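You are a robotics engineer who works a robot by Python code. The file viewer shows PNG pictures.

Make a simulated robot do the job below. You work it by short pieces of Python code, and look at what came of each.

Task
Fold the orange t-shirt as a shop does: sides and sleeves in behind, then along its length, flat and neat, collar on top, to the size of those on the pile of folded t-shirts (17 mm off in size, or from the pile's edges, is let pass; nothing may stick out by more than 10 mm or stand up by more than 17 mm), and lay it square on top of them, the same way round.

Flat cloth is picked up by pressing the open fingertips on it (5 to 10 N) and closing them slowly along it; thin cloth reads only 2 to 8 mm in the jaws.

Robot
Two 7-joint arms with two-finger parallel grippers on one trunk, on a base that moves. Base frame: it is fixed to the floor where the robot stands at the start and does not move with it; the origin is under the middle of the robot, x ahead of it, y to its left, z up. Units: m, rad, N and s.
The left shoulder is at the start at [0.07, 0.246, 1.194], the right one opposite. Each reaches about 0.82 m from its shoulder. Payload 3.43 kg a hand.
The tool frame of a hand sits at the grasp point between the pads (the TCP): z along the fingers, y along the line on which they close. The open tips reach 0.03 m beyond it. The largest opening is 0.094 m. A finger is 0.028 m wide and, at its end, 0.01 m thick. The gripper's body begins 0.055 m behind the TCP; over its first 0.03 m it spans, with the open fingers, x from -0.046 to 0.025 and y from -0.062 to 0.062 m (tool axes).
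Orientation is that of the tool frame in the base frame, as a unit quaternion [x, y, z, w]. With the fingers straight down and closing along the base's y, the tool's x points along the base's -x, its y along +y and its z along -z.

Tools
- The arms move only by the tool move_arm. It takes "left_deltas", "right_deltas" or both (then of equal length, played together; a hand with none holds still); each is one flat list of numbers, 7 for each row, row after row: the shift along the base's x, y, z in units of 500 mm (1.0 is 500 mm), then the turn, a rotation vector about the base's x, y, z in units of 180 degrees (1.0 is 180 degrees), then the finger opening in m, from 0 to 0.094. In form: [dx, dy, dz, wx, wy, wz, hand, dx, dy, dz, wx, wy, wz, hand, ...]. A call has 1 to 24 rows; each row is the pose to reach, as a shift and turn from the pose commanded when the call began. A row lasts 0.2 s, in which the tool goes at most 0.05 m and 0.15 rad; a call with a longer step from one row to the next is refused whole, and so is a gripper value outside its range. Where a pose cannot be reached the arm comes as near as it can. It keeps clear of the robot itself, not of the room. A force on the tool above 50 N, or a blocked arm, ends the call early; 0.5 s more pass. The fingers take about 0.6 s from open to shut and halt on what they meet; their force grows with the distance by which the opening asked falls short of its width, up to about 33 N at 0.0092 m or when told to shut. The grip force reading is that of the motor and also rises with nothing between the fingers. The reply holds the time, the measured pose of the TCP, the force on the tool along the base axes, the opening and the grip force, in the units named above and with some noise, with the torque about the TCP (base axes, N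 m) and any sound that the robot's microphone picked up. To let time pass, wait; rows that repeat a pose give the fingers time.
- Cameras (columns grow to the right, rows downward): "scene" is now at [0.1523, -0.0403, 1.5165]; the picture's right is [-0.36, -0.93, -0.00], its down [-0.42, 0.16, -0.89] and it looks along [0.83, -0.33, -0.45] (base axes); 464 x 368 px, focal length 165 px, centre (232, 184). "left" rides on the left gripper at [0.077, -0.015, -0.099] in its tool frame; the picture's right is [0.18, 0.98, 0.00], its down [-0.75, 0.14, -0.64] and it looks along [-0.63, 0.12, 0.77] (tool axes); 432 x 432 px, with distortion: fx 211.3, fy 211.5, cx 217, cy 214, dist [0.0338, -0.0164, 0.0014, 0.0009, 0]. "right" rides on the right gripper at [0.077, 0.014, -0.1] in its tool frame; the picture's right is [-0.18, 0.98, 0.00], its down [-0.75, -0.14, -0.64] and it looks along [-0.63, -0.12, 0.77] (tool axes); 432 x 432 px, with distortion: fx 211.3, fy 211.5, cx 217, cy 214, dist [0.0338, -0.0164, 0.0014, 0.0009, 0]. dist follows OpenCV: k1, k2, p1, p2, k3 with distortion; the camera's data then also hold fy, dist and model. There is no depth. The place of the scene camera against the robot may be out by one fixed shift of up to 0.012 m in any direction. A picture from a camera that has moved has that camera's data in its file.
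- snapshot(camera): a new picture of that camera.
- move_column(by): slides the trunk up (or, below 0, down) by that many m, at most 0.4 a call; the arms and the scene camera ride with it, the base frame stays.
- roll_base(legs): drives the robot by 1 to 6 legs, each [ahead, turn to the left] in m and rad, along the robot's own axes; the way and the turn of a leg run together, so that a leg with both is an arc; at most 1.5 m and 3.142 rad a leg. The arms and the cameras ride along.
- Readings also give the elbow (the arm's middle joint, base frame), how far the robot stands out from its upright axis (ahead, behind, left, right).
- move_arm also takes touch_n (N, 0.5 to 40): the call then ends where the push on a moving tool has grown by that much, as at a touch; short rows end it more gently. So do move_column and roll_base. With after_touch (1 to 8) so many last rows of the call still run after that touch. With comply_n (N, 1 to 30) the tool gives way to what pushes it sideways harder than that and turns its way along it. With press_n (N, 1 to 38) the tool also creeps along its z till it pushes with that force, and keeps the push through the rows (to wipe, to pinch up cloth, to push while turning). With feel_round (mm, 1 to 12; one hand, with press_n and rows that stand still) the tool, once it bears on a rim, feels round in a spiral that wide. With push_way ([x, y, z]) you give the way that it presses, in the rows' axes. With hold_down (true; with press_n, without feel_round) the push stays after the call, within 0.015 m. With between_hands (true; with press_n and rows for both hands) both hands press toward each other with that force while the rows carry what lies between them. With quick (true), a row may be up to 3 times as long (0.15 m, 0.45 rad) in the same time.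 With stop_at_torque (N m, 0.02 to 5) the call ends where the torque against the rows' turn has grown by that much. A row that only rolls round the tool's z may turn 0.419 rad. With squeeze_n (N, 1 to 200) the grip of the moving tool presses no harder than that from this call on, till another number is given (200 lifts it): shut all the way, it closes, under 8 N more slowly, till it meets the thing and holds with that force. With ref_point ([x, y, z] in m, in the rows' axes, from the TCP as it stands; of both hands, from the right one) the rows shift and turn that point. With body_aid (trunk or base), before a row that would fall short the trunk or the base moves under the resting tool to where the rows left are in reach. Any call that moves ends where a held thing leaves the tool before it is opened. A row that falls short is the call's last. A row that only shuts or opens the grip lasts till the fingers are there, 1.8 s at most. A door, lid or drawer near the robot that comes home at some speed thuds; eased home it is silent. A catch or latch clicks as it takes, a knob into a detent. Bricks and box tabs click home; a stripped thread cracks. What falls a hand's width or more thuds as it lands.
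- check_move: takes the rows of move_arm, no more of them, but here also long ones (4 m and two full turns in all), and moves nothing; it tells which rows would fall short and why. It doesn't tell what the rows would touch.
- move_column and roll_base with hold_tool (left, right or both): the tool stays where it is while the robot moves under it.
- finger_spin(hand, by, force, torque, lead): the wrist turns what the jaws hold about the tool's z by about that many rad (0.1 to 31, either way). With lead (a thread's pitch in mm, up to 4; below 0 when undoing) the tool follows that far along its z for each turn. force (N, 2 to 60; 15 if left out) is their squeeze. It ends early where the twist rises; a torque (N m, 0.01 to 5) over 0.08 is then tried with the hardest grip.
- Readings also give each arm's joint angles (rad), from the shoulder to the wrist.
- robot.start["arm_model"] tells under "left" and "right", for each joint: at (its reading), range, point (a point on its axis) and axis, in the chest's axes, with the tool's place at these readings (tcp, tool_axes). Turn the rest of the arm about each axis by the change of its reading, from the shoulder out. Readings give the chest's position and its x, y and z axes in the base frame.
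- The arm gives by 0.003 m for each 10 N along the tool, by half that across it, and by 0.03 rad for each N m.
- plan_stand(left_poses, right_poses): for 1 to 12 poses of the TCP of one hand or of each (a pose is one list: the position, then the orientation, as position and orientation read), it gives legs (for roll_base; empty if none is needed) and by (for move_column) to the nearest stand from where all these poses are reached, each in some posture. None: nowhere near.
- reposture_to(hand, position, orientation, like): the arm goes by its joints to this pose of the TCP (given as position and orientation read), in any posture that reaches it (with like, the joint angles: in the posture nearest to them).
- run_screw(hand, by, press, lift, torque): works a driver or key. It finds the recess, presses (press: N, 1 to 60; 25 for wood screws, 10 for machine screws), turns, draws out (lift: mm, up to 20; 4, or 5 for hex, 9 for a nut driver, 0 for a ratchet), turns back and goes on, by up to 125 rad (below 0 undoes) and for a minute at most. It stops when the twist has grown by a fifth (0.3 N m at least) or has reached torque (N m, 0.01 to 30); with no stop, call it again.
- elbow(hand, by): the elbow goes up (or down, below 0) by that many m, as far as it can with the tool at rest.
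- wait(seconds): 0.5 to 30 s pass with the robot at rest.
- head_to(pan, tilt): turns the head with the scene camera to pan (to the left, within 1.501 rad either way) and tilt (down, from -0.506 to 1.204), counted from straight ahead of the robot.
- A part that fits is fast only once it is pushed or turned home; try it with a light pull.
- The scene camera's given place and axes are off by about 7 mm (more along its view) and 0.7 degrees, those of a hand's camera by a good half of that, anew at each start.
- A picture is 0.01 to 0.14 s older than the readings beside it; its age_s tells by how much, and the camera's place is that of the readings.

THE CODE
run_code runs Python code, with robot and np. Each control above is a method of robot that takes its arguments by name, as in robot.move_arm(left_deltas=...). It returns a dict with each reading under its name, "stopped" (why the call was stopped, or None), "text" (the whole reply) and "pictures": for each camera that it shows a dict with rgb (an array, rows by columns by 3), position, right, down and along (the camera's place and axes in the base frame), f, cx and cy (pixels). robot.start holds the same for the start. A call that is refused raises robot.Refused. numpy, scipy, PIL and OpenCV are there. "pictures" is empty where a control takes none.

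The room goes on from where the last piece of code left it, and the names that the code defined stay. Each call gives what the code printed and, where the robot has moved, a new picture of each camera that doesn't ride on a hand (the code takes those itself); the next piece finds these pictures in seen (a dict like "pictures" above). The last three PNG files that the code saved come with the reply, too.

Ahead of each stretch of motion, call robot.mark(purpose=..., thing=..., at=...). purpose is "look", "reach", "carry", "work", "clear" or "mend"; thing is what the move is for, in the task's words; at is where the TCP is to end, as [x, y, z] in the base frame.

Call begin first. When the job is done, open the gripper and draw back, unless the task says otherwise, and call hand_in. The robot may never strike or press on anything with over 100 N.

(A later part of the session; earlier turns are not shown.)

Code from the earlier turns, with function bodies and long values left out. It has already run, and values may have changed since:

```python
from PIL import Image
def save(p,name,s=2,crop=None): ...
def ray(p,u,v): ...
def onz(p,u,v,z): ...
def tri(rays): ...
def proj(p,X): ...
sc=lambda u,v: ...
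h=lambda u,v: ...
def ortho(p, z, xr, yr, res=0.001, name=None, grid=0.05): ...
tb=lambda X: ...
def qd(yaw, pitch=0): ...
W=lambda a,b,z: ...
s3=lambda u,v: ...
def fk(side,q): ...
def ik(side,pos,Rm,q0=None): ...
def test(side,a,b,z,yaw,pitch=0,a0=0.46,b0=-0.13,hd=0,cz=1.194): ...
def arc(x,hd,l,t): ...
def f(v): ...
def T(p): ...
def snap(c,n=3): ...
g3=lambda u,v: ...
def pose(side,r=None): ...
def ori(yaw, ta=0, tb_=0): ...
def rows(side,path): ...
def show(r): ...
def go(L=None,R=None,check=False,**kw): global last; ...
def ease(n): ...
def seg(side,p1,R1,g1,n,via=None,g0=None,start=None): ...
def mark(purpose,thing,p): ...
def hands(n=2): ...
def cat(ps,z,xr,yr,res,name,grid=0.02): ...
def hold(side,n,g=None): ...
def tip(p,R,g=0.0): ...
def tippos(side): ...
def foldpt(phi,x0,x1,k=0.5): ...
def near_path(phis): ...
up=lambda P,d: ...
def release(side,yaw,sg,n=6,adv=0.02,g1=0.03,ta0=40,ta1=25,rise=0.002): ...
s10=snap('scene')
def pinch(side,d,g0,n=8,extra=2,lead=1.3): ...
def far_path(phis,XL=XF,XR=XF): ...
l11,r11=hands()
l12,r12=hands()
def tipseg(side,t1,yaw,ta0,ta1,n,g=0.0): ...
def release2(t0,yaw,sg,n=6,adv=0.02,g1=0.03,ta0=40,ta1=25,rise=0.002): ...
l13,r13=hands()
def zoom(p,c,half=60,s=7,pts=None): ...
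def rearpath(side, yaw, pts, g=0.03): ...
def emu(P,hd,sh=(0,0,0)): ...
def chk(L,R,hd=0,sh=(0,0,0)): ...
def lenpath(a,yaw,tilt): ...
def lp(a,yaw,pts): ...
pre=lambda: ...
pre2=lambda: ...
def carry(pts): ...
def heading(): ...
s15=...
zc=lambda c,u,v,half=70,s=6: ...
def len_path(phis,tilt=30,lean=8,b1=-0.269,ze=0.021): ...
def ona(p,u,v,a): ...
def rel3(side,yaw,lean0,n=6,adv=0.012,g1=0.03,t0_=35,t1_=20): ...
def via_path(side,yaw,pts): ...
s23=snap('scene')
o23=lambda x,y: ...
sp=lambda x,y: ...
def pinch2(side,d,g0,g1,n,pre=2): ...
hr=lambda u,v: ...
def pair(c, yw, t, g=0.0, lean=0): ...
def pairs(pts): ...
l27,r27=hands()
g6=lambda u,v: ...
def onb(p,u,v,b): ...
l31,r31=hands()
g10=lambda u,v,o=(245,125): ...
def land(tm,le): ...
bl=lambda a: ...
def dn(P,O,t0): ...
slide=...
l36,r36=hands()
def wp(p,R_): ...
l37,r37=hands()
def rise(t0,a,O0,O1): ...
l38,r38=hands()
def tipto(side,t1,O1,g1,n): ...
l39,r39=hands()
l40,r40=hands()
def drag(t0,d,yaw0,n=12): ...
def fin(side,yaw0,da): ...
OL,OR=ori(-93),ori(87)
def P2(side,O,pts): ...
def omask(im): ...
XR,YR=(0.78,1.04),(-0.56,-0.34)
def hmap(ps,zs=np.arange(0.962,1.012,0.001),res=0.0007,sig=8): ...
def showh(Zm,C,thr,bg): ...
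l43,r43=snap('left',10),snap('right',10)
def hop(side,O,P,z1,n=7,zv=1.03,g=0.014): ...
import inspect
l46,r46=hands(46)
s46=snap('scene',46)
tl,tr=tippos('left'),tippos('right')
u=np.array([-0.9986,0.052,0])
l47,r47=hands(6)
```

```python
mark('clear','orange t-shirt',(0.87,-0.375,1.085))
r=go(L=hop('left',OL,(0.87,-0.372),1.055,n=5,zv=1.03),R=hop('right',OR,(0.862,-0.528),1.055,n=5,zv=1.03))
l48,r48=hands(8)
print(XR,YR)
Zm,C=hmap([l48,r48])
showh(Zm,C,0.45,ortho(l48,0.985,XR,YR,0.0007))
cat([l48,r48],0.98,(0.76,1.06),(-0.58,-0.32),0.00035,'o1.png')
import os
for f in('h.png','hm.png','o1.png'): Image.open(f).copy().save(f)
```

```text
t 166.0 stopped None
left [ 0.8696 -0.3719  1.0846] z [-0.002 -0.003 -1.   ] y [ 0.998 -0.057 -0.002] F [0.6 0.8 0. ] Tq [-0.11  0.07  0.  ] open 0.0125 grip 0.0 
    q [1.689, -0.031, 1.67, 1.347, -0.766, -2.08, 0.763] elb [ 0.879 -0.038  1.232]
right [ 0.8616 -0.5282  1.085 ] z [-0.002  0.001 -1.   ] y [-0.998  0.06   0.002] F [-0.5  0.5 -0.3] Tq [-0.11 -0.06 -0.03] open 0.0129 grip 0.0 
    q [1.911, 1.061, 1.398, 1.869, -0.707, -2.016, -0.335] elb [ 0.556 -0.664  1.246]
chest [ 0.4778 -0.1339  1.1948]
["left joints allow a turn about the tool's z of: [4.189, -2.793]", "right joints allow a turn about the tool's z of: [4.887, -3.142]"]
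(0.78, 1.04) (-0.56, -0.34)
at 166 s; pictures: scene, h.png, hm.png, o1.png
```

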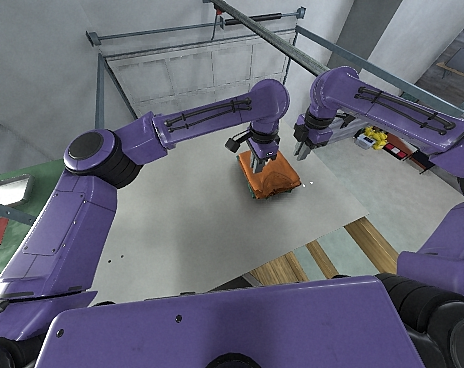

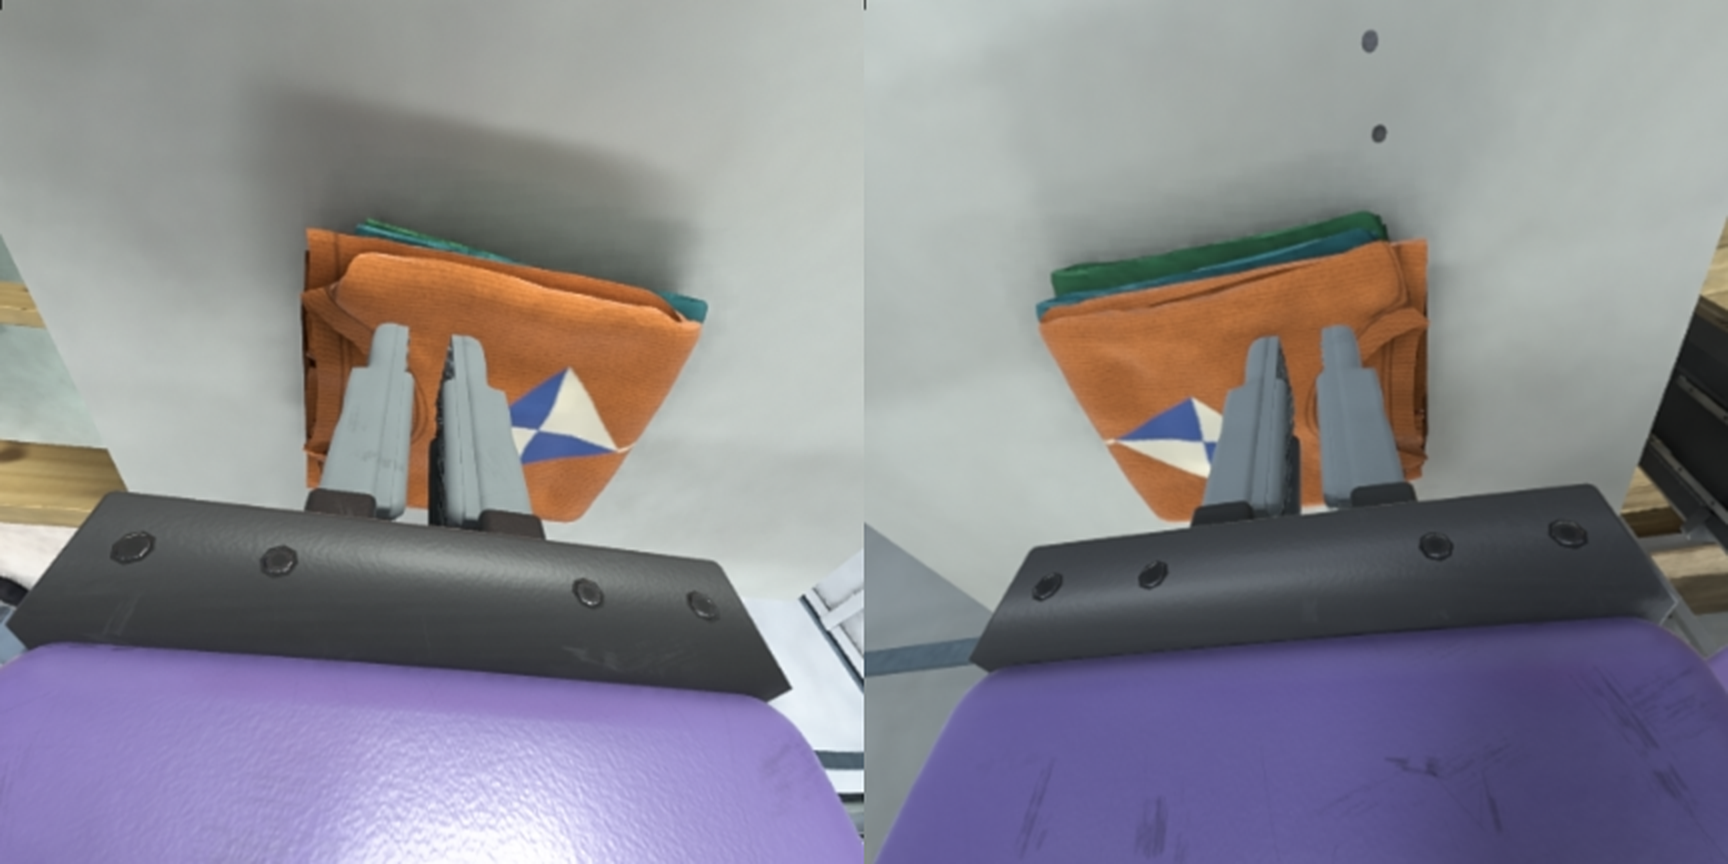

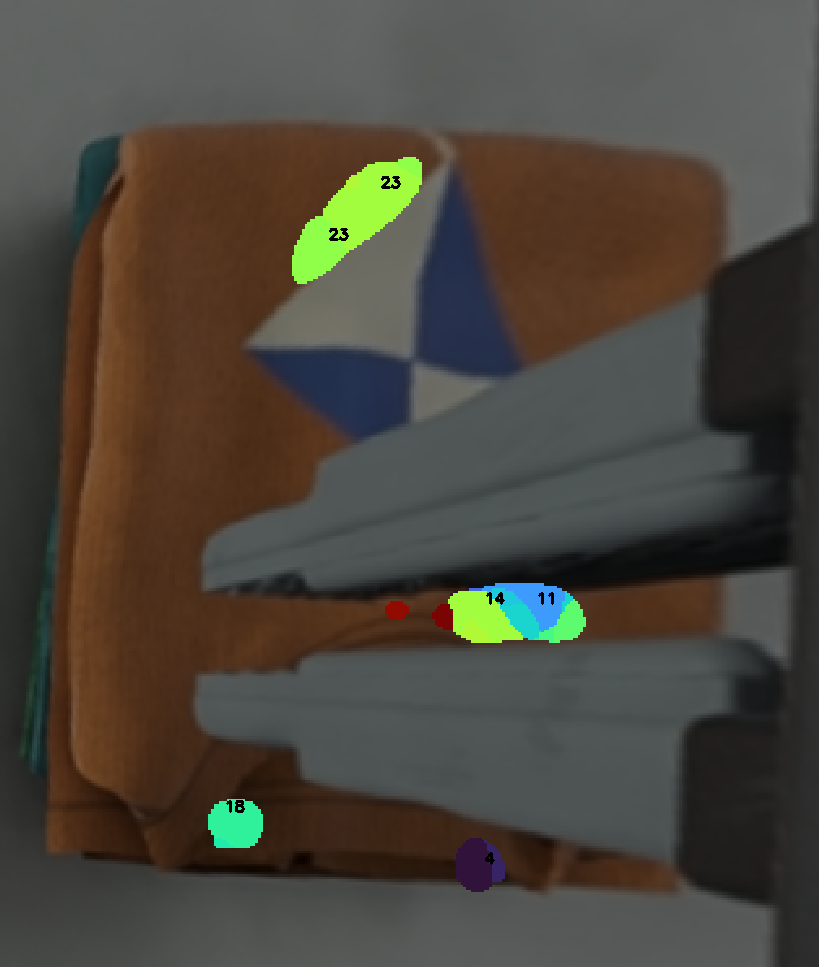

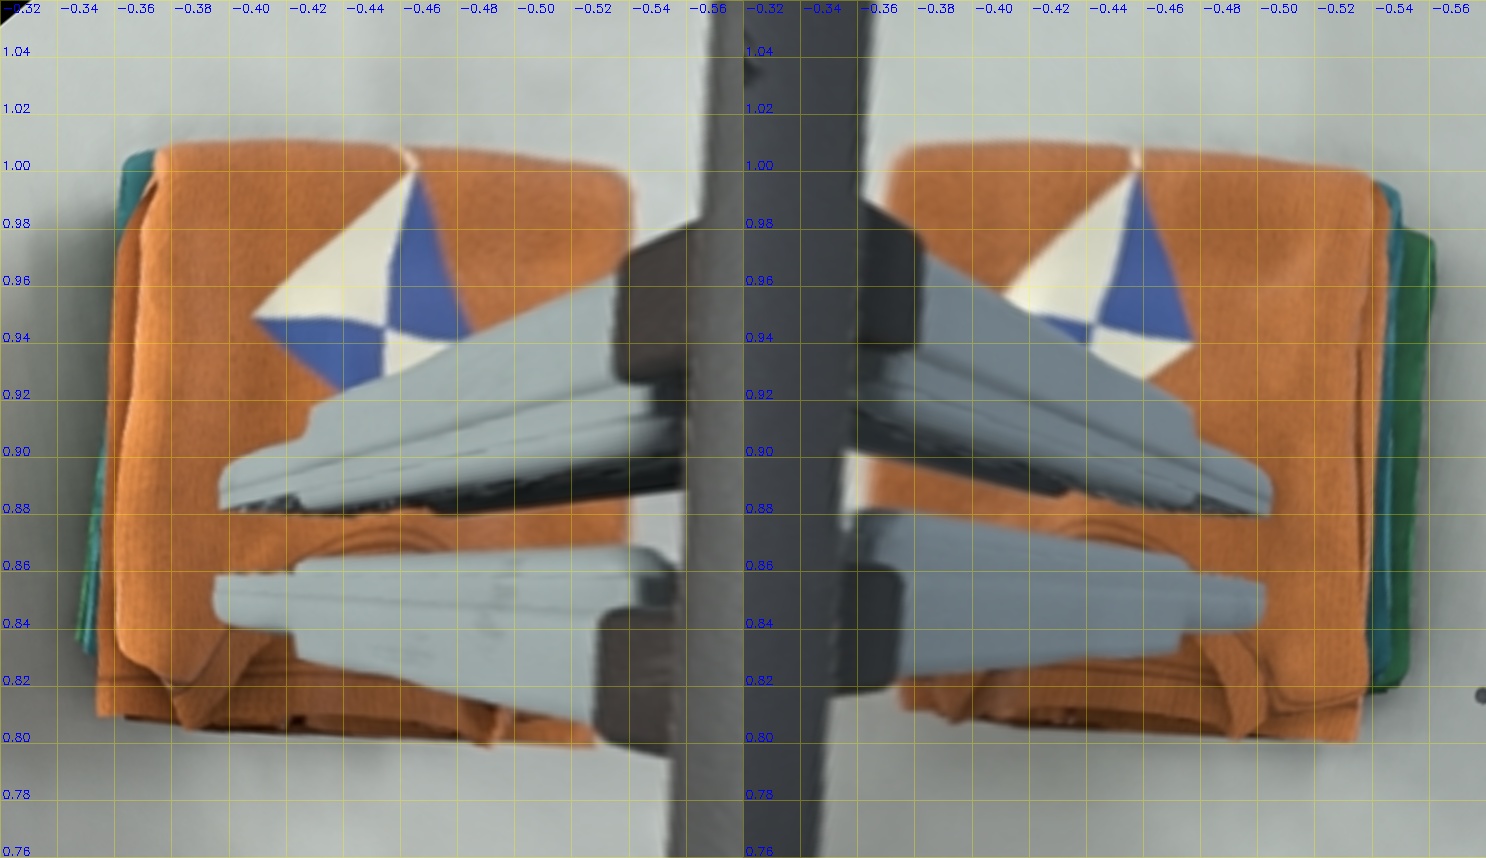

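```python
pics={k:v for k,v in globals().items() if isinstance(v,dict) and 'rgb' in v and 'position' in v}
for k,v in list(pics.items())[:45]: print(k,np.round(v['position'],2),np.round(v['along'],2))
cat([s6,s15,s23] if 's6' in pics else [s10,s15,s23],0.955,(0.76,1.06),(-0.58,-0.32),0.0005,'o2.png')
cat([r11,r12,r13],0.955,(0.76,1.06),(-0.58,-0.32),0.0005,'o3.png')
cat([l27,r27,l31],0.955,(0.76,1.06),(-0.58,-0.32),0.0005,'o4.png')
for f in('o2.png','o3.png','o4.png'): Image.open(f).copy().save(f)
```

```text
p [ 0.64 -0.52  1.26] [ 0.63 -0.12 -0.77]
S0 [ 0.15 -0.04  1.52] [ 0.83 -0.33 -0.45]
L0 [ 0.41 -0.02  1.33] [ 0.63  0.12 -0.77]
R0 [ 0.25 -0.38  1.26] [ 0.63 -0.12 -0.77]
S1 [ 0.45 -0.31  1.46] [ 0.49 -0.23 -0.84]
L1 [ 0.71 -0.41  1.33] [ 0.64 -0.09 -0.77]
R1 [ 0.44 -0.7   1.26] [ 0.56 -0.32 -0.77]
s0 [0.16 0.01 1.52] [ 0.89 -0.04 -0.45]
l0 [0.4  0.11 1.33] [ 0.56  0.32 -0.77]
r0 [ 0.36 -0.28  1.26] [ 0.64  0.09 -0.77]
s1 [ 0.52 -0.14  1.46] [ 0.54 -0.06 -0.84]
l1 [ 0.81 -0.16  1.33] [ 0.63  0.12 -0.77]
r1 [ 0.64 -0.52  1.26] [ 0.63 -0.12 -0.77]
l2 [0.69 0.08 1.08] [ 0.12 -0.63 -0.77]
r2 [ 0.78 -0.39  1.08] [ 0.12  0.63 -0.77]
l3 [0.68 0.08 1.05] [ 0.12 -0.63 -0.77]
r3 [ 0.77 -0.39  1.05] [ 0.12  0.63 -0.77]
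l4 [0.7  0.08 1.05] [ 0.12 -0.63 -0.76]
r4 [ 0.79 -0.39  1.05] [ 0.11  0.63 -0.77]
l5 [0.85 0.08 1.17] [-0.05 -0.63 -0.78]
r5 [ 0.85 -0.39  1.09] [-0.05  0.63 -0.77]
s5 [ 0.52 -0.14  1.46] [ 0.54 -0.06 -0.84]
l6 [0.85 0.08 1.17] [-0.05 -0.63 -0.78]
r6 [ 0.85 -0.39  1.09] [-0.05  0.63 -0.77]
l7 [1.03 0.08 1.04] [-0.4  -0.63 -0.66]
r7 [ 0.95 -0.39  1.04] [-0.4   0.63 -0.66]
s7 [ 0.61 -0.14  1.46] [ 0.54 -0.06 -0.84]
l8 [1.02 0.08 1.06] [-0.22 -0.63 -0.75]
r8 [ 0.94 -0.39  1.06] [-0.22  0.63 -0.75]
s8 [ 0.61 -0.14  1.46] [ 0.54 -0.06 -0.84]
l9 [1.05 0.08 1.08] [ 0.05 -0.63 -0.77]
r9 [ 0.94 -0.39  1.06] [ 0.12  0.63 -0.77]
s9 [ 0.61 -0.14  1.46] [ 0.54 -0.06 -0.84]
l10 [1.14 0.09 1.05] [ 0.12 -0.63 -0.77]
r10 [ 1.05 -0.39  1.05] [ 0.12  0.63 -0.77]
s10 [ 0.61 -0.14  1.46] [ 0.54 -0.06 -0.84]
l11 [0.97 0.08 1.16] [ 0.28 -0.63 -0.73]
r11 [ 0.97 -0.39  1.08] [ 0.27  0.64 -0.72]
s11 [ 0.61 -0.14  1.46] [ 0.54 -0.06 -0.84]
l12 [0.82 0.09 1.05] [ 0.55 -0.63 -0.55]
r12 [ 0.89 -0.39  1.03] [ 0.57  0.63 -0.53]
s12 [ 0.61 -0.14  1.46] [ 0.54 -0.06 -0.84]
l13 [0.83 0.09 1.07] [ 0.34 -0.63 -0.7 ]
r13 [ 0.9  -0.39  1.05] [ 0.43  0.63 -0.64]
s13 [ 0.61 -0.14  1.46] [ 0.54 -0.06 -0.84]
at 166 s; pictures: o2.png, o3.png, o4.png
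```

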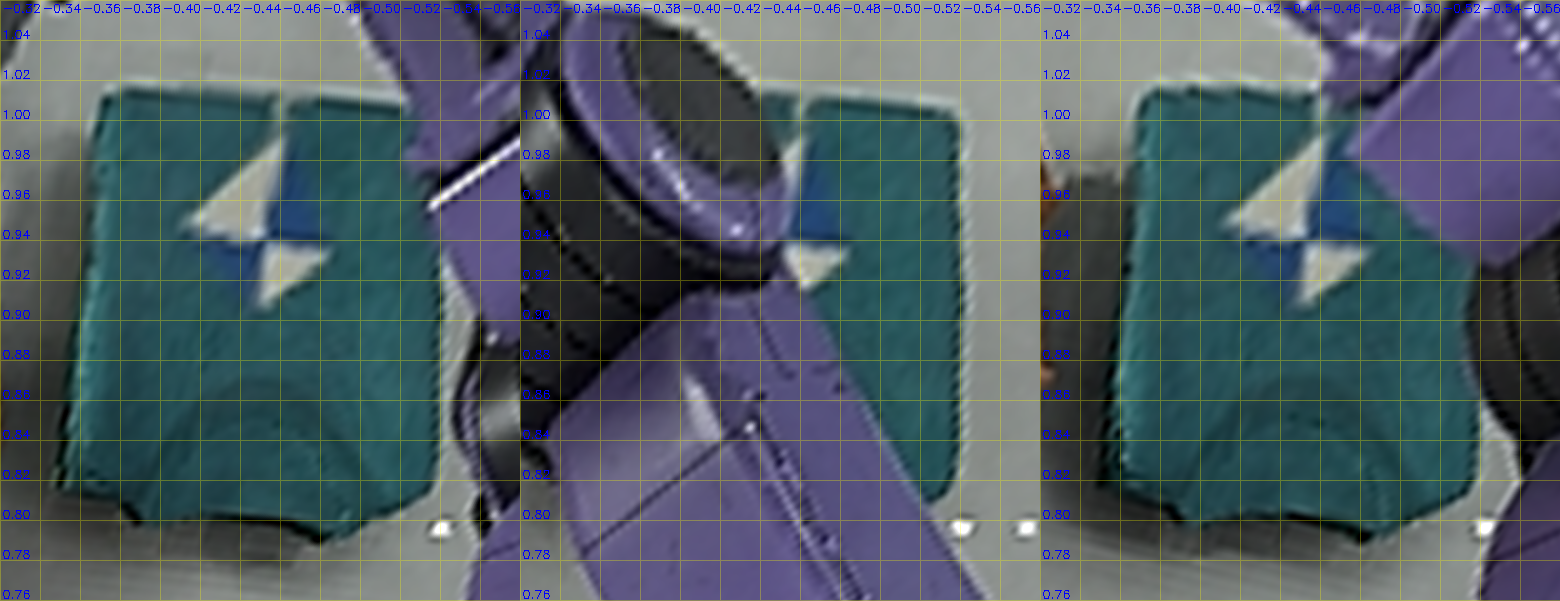

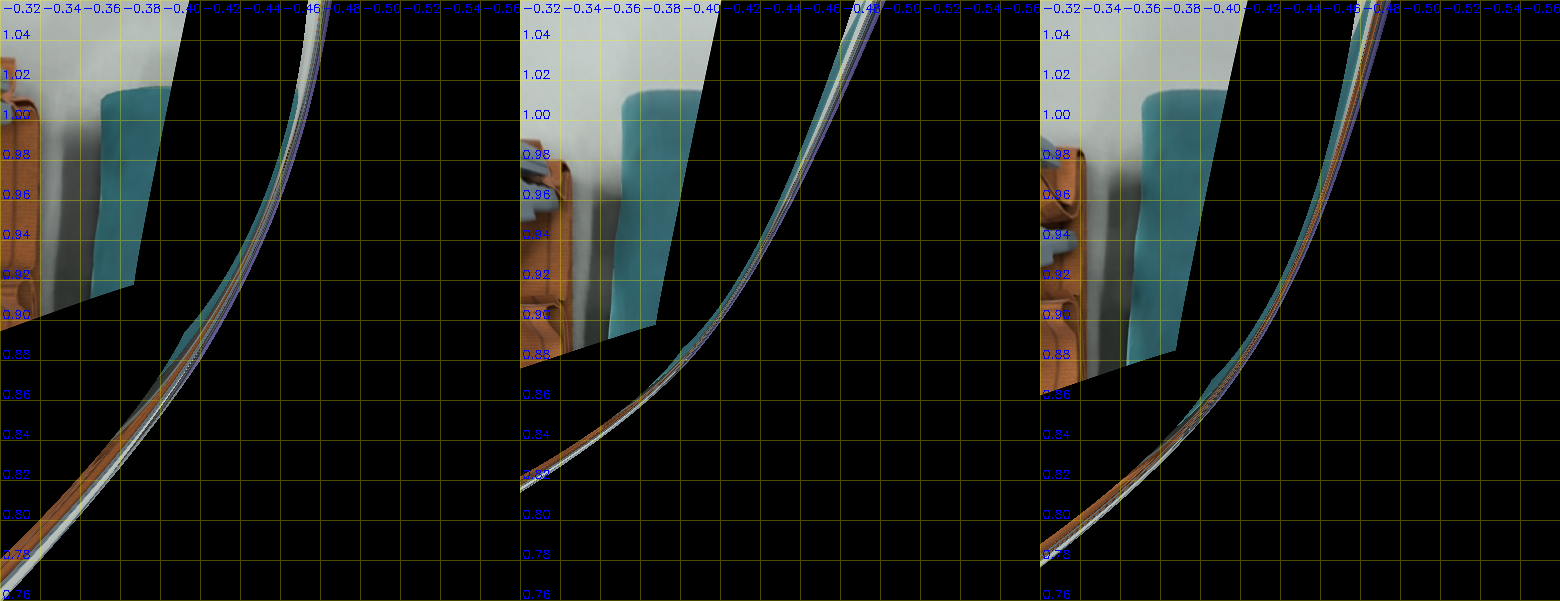

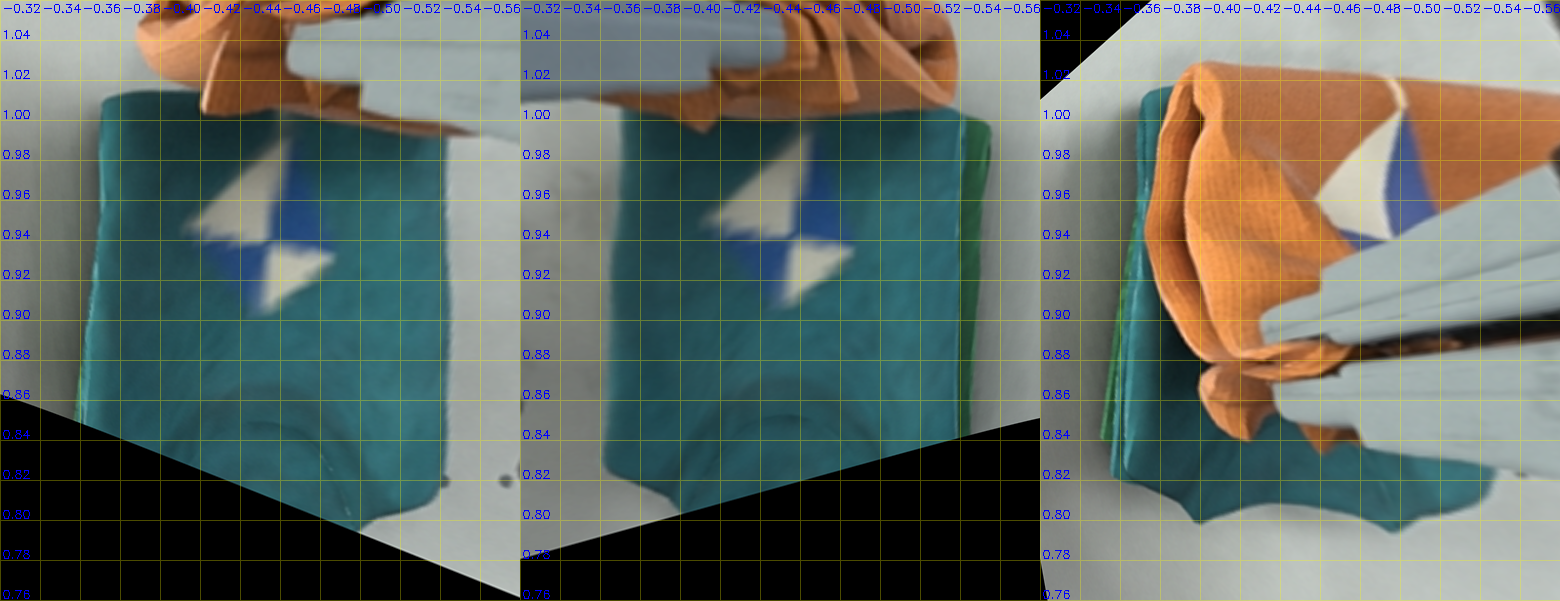

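```python
cat([l36,l37,l38],0.982,(0.74,1.06),(-0.56,-0.32),0.00045,'o2.png')
cat([l39,l40,l43],0.982,(0.74,1.06),(-0.56,-0.32),0.00045,'o3.png')
cat([l46,l47,l48],0.982,(0.74,1.06),(-0.56,-0.32),0.00045,'o4.png')
for f in('o2.png','o3.png','o4.png'): Image.open(f).copy().save(f)
```

```text
at 166 s; pictures: o2.png, o3.png, o4.png
```

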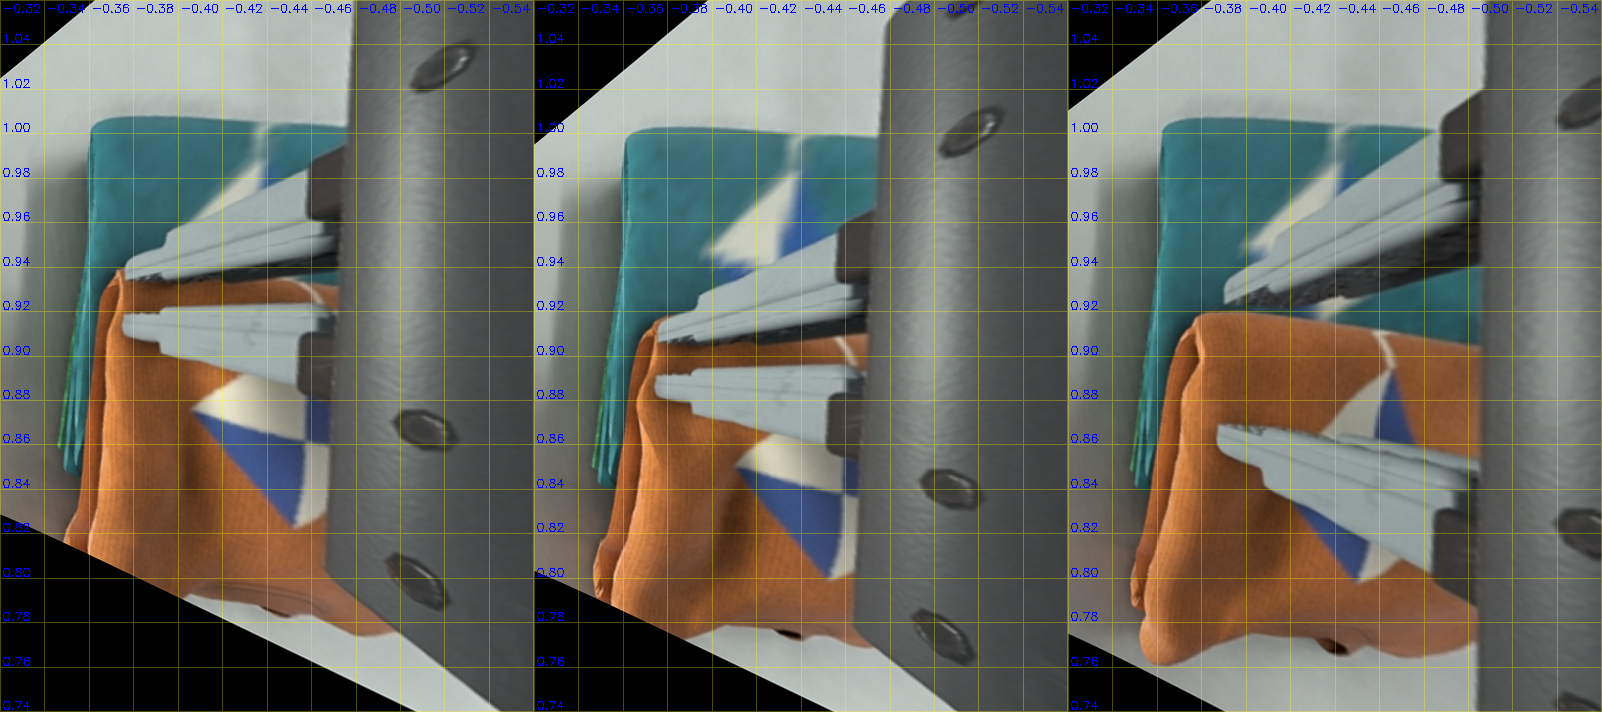

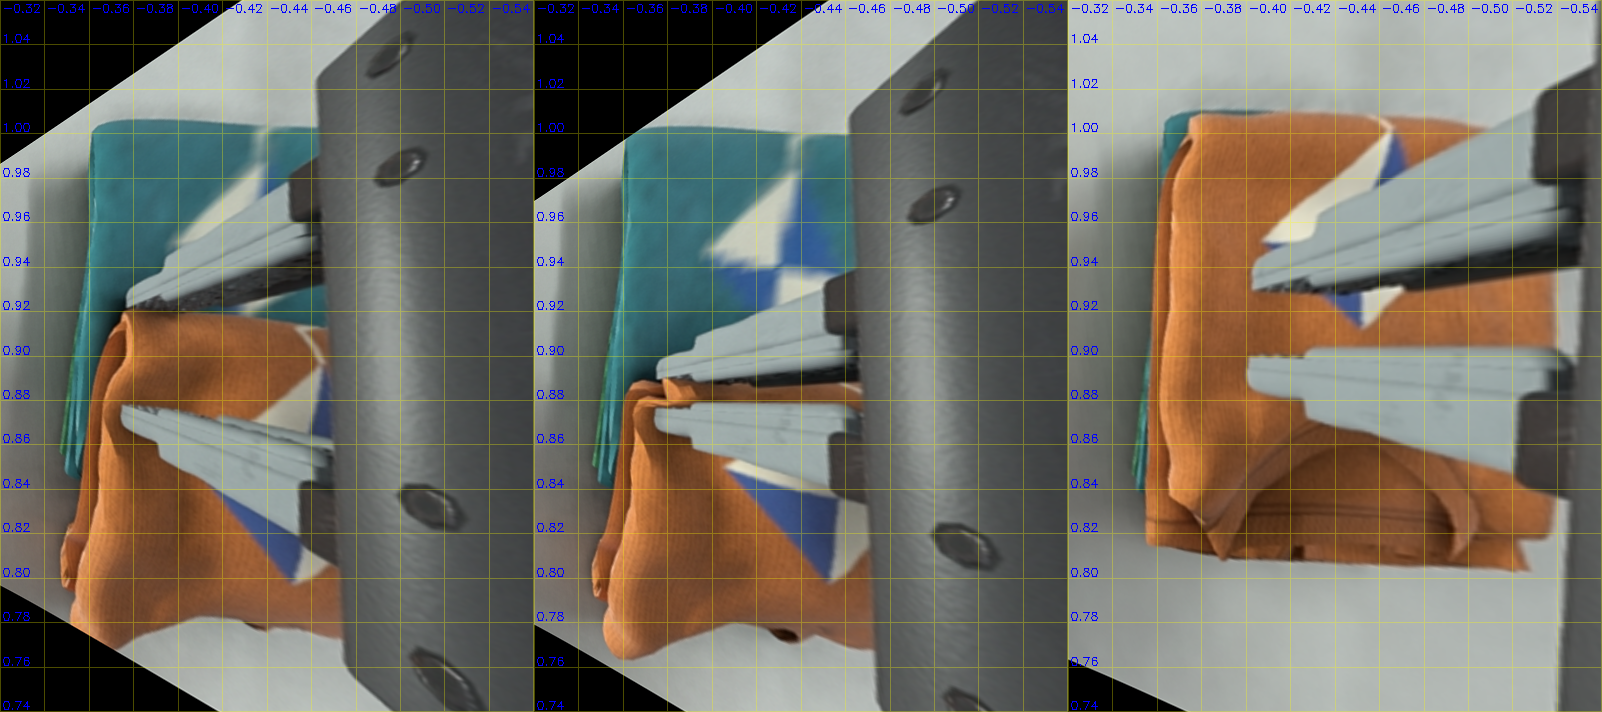

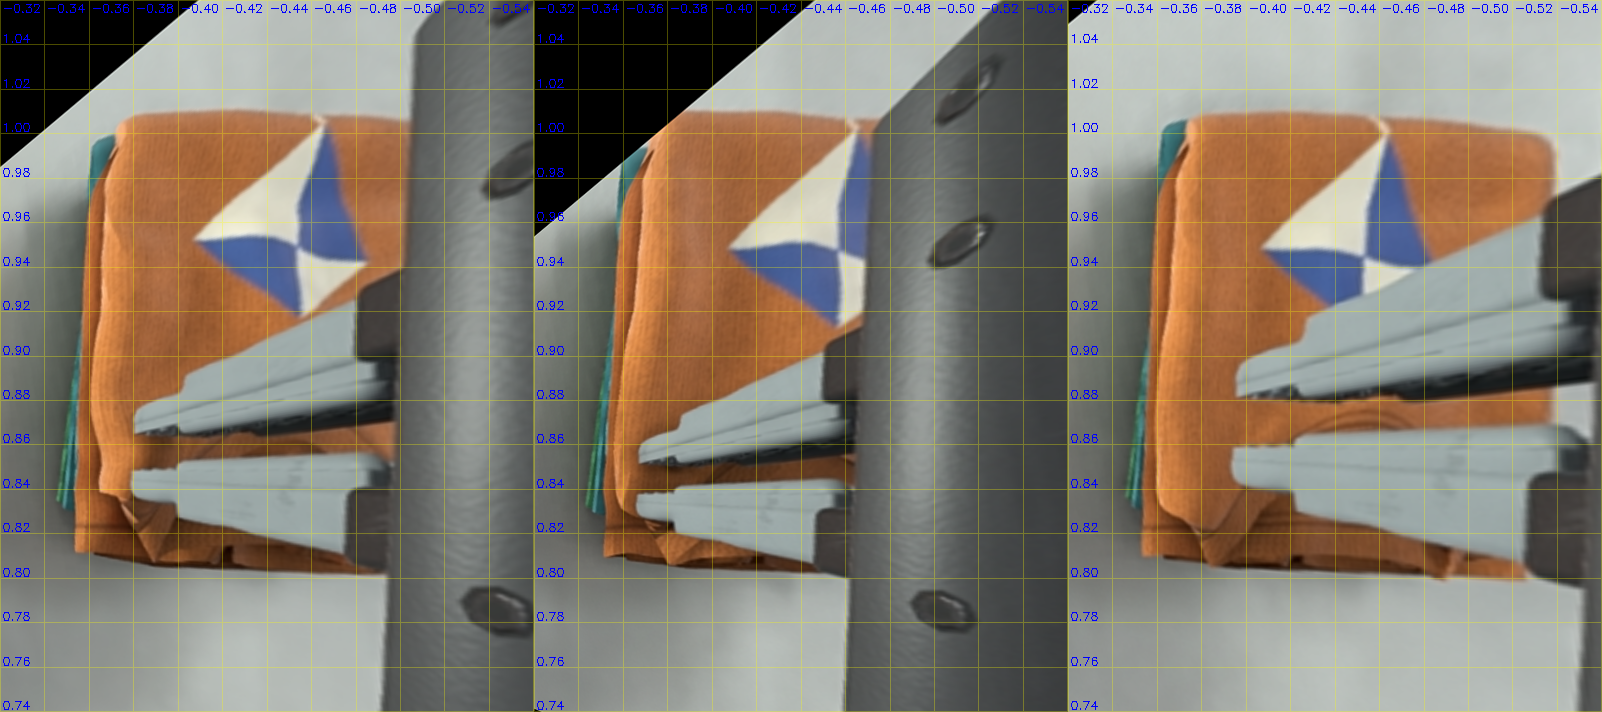

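```python
s48=snap('scene',12)
Image.fromarray(zoom(s48,(270,175),45,11)).save('s.png')
a=zoom(l48,(250,190),115,4);b=zoom(r48,(185,185),115,4)
Image.fromarray(np.hstack([a,b])).save('z.png')
Zm,C=hmap([l48,r48,l47,r47],sig=9)
showh(Zm,C,0.4,ortho(l48,0.985,XR,YR,0.0007))
for f in('s.png','z.png','hm.png'): Image.open(f).copy().save(f)
```

```text
at 166 s; pictures: s.png, z.png, hm.png
```

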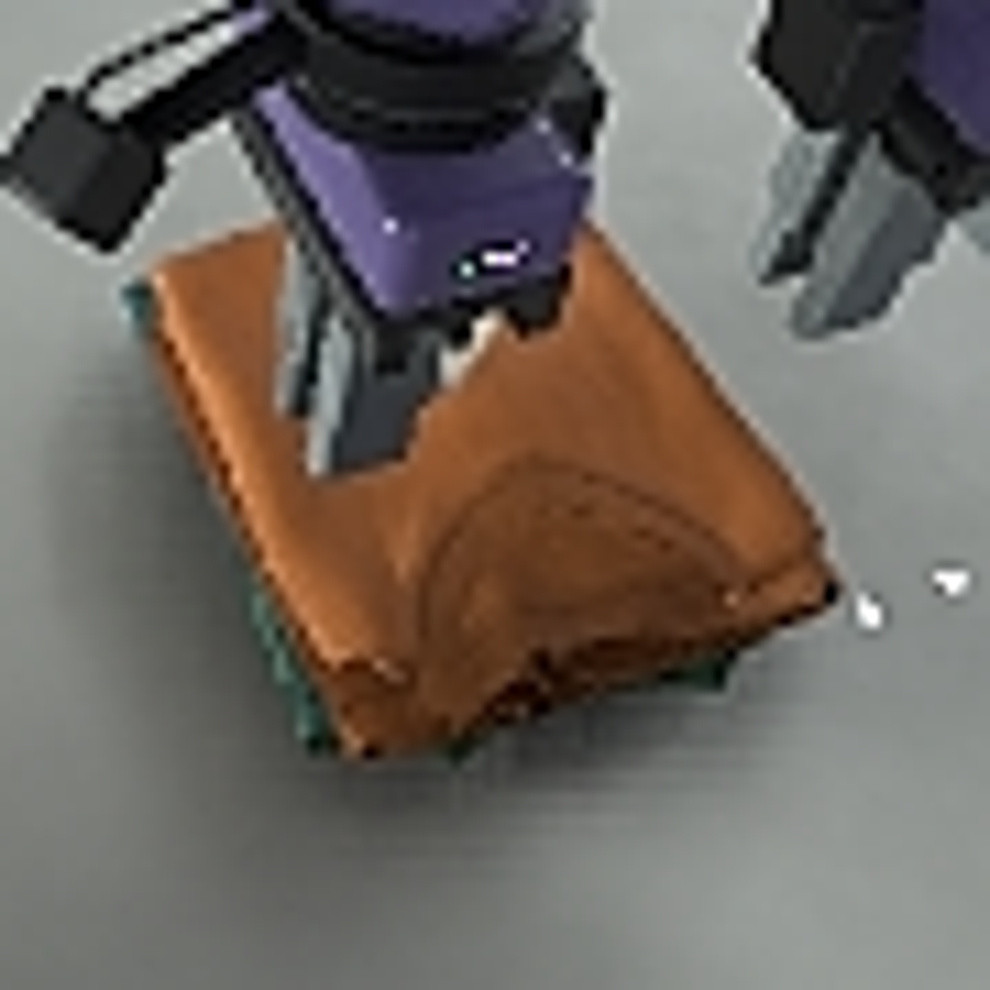

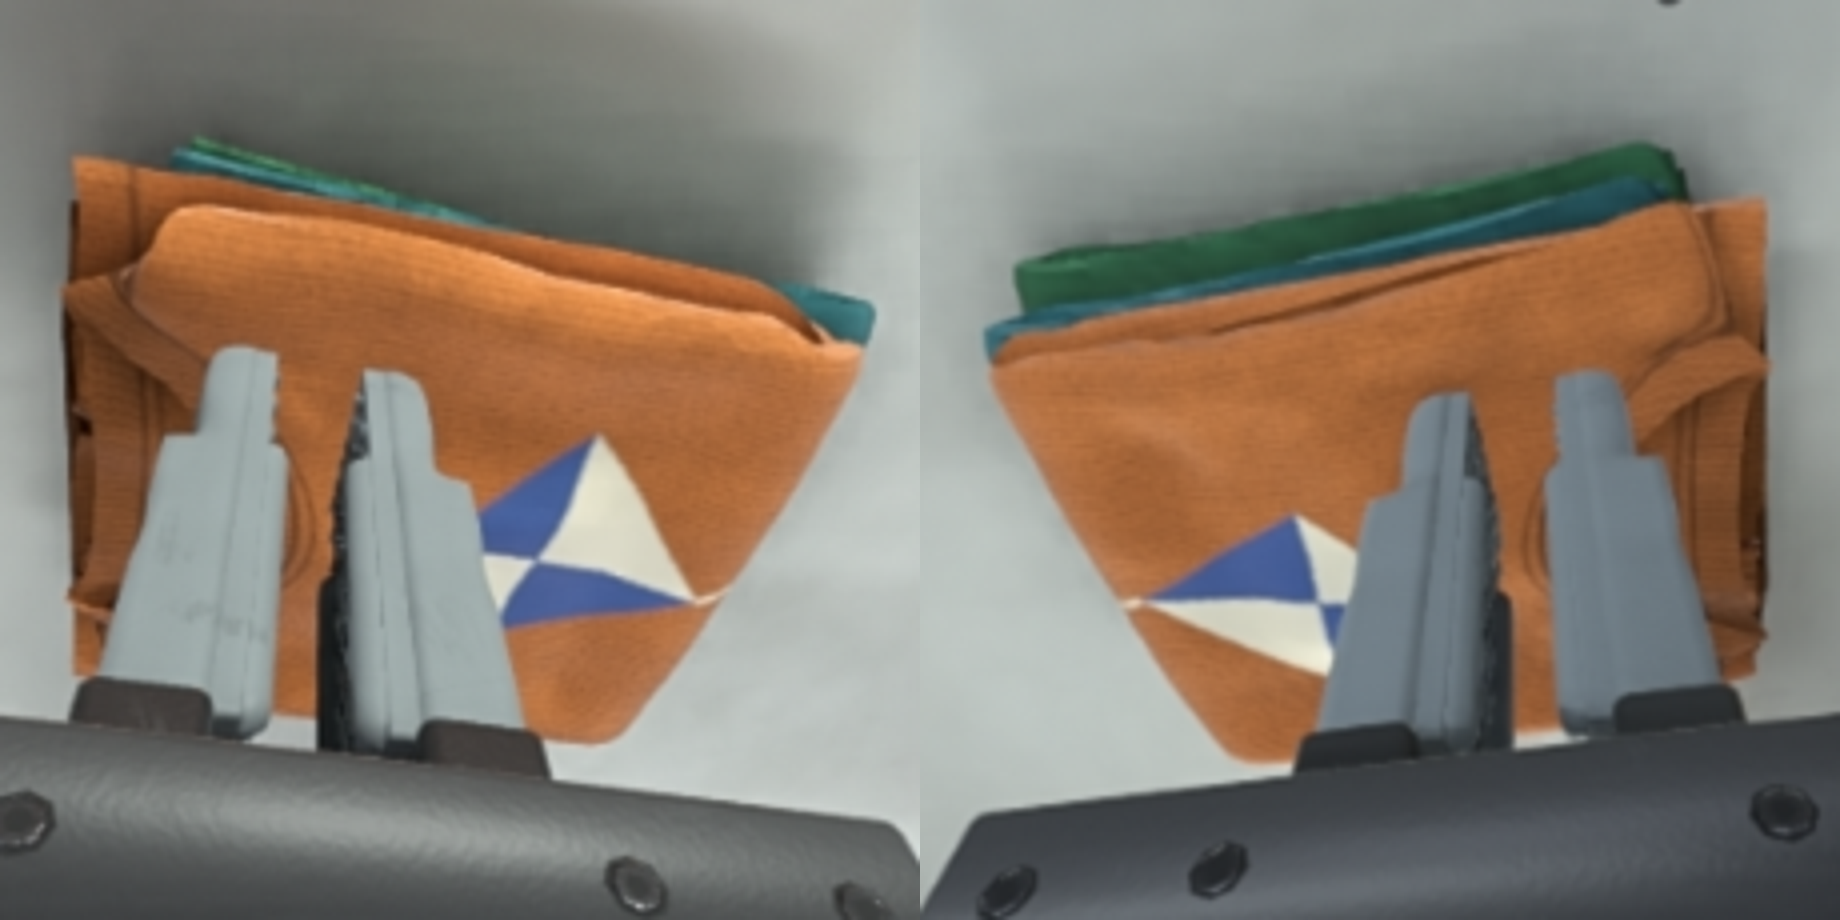

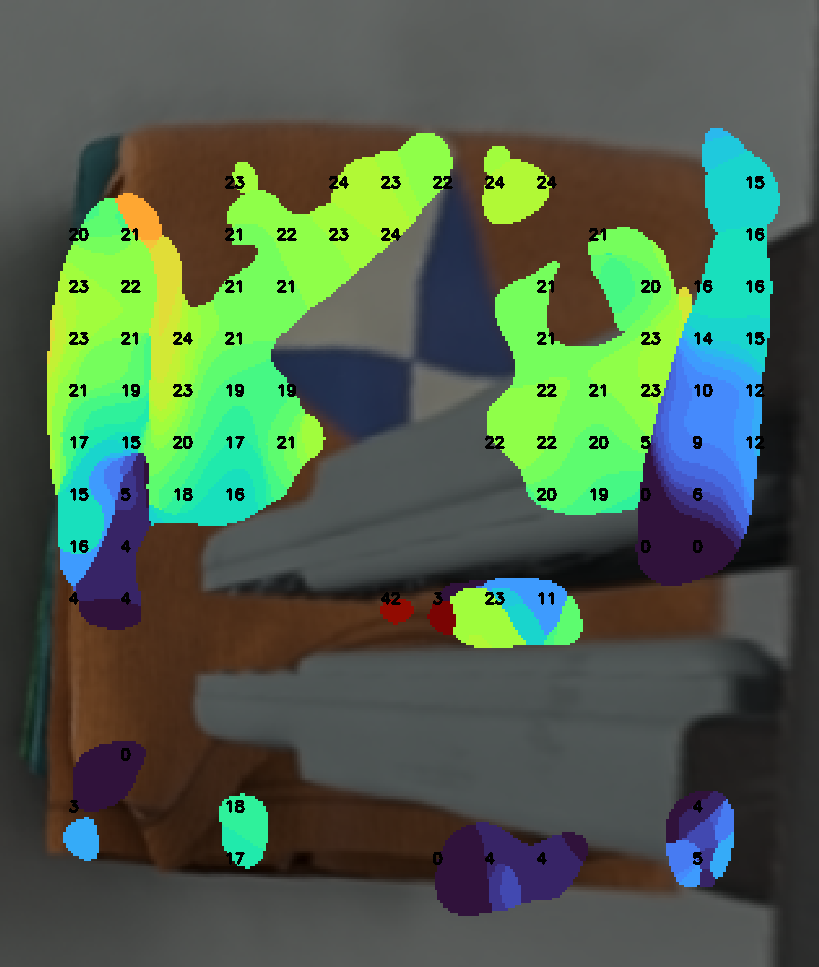

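```python
mark('work','orange t-shirt',(0.842,-0.383,1.003))
r=go(L=hop('left',OL,(0.858,-0.384),0.975,n=5,zv=1.02),R=hop('right',OR,(0.847,-0.514),0.974,n=5,zv=1.02))
r=go(L=slide('left',u*0.017,6,pre=3),R=slide('right',u*0.012,6,pre=3),press_n=4)
print(tippos('left'),tippos('right'))
l49,r49=hands(6)
cat([l49,r49],0.978,(0.76,1.06),(-0.58,-0.32),0.00035,'o1.png')
```

```text
t 167.5 stopped None
left [ 0.8579 -0.3833  1.0054] z [-0.002 -0.003 -1.   ] y [ 0.999 -0.05  -0.002] F [ 0.3 -0.2  1.1] Tq [-0.01  0.03 -0.01] open 0.0125 grip 0.0 
    q [1.539, -0.066, 1.618, 1.354, -0.965, -1.967, 0.737] elb [ 0.877 -0.048  1.183]
right [ 0.8472 -0.514   1.0045] z [-0.002  0.001 -1.   ] y [-0.999  0.05   0.002] F [-0.2 -0.8  1.1] Tq [ 0.05 -0.08  0.  ] open 0.0129 grip 0.0 
    q [1.763, 1.103, 1.365, 1.977, -0.93, -1.824, -0.377] elb [ 0.55  -0.669  1.214]
chest [ 0.4776 -0.1336  1.1899]
["left joints allow a turn about the tool's z of: [4.189, -2.793]", "right joints allow a turn about the tool's z of: [4.887, -2.793]"]
t 169.8 stopped None
left [ 0.8419 -0.3828  1.0013] z [ 0.    -0.003 -1.   ] y [ 0.999 -0.05   0.001] F [ 2.3 -0.7  3.5] Tq [ 0.05 -0.   -0.01] open 0.0125 grip 0.2 
    q [1.548, -0.068, 1.599, 1.401, -0.967, -1.941, 0.771] elb [ 0.876 -0.049  1.184]
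right [ 0.8359 -0.5132  1.0013] z [ 0.  0. -1.] y [-0.999  0.05   0.   ] F [ 2.5 -0.4  2.8] Tq [0.03 0.04 0.  ] open 0.0131 grip 0.2 
    q [1.768, 1.14, 1.354, 2.026, -0.944, -1.815, -0.37] elb [ 0.541 -0.672  1.213]
chest [ 0.4781 -0.1335  1.1899]
["left joints allow a turn about the tool's z of: [4.189, -2.793]", "right joints allow a turn about the tool's z of: [3.491, -2.793]"]
[ 0.8419 -0.3829  0.9713] [ 0.8359 -0.5132  0.9713]
at 170 s; pictures: scene, h.png, t.png, o1.png
```

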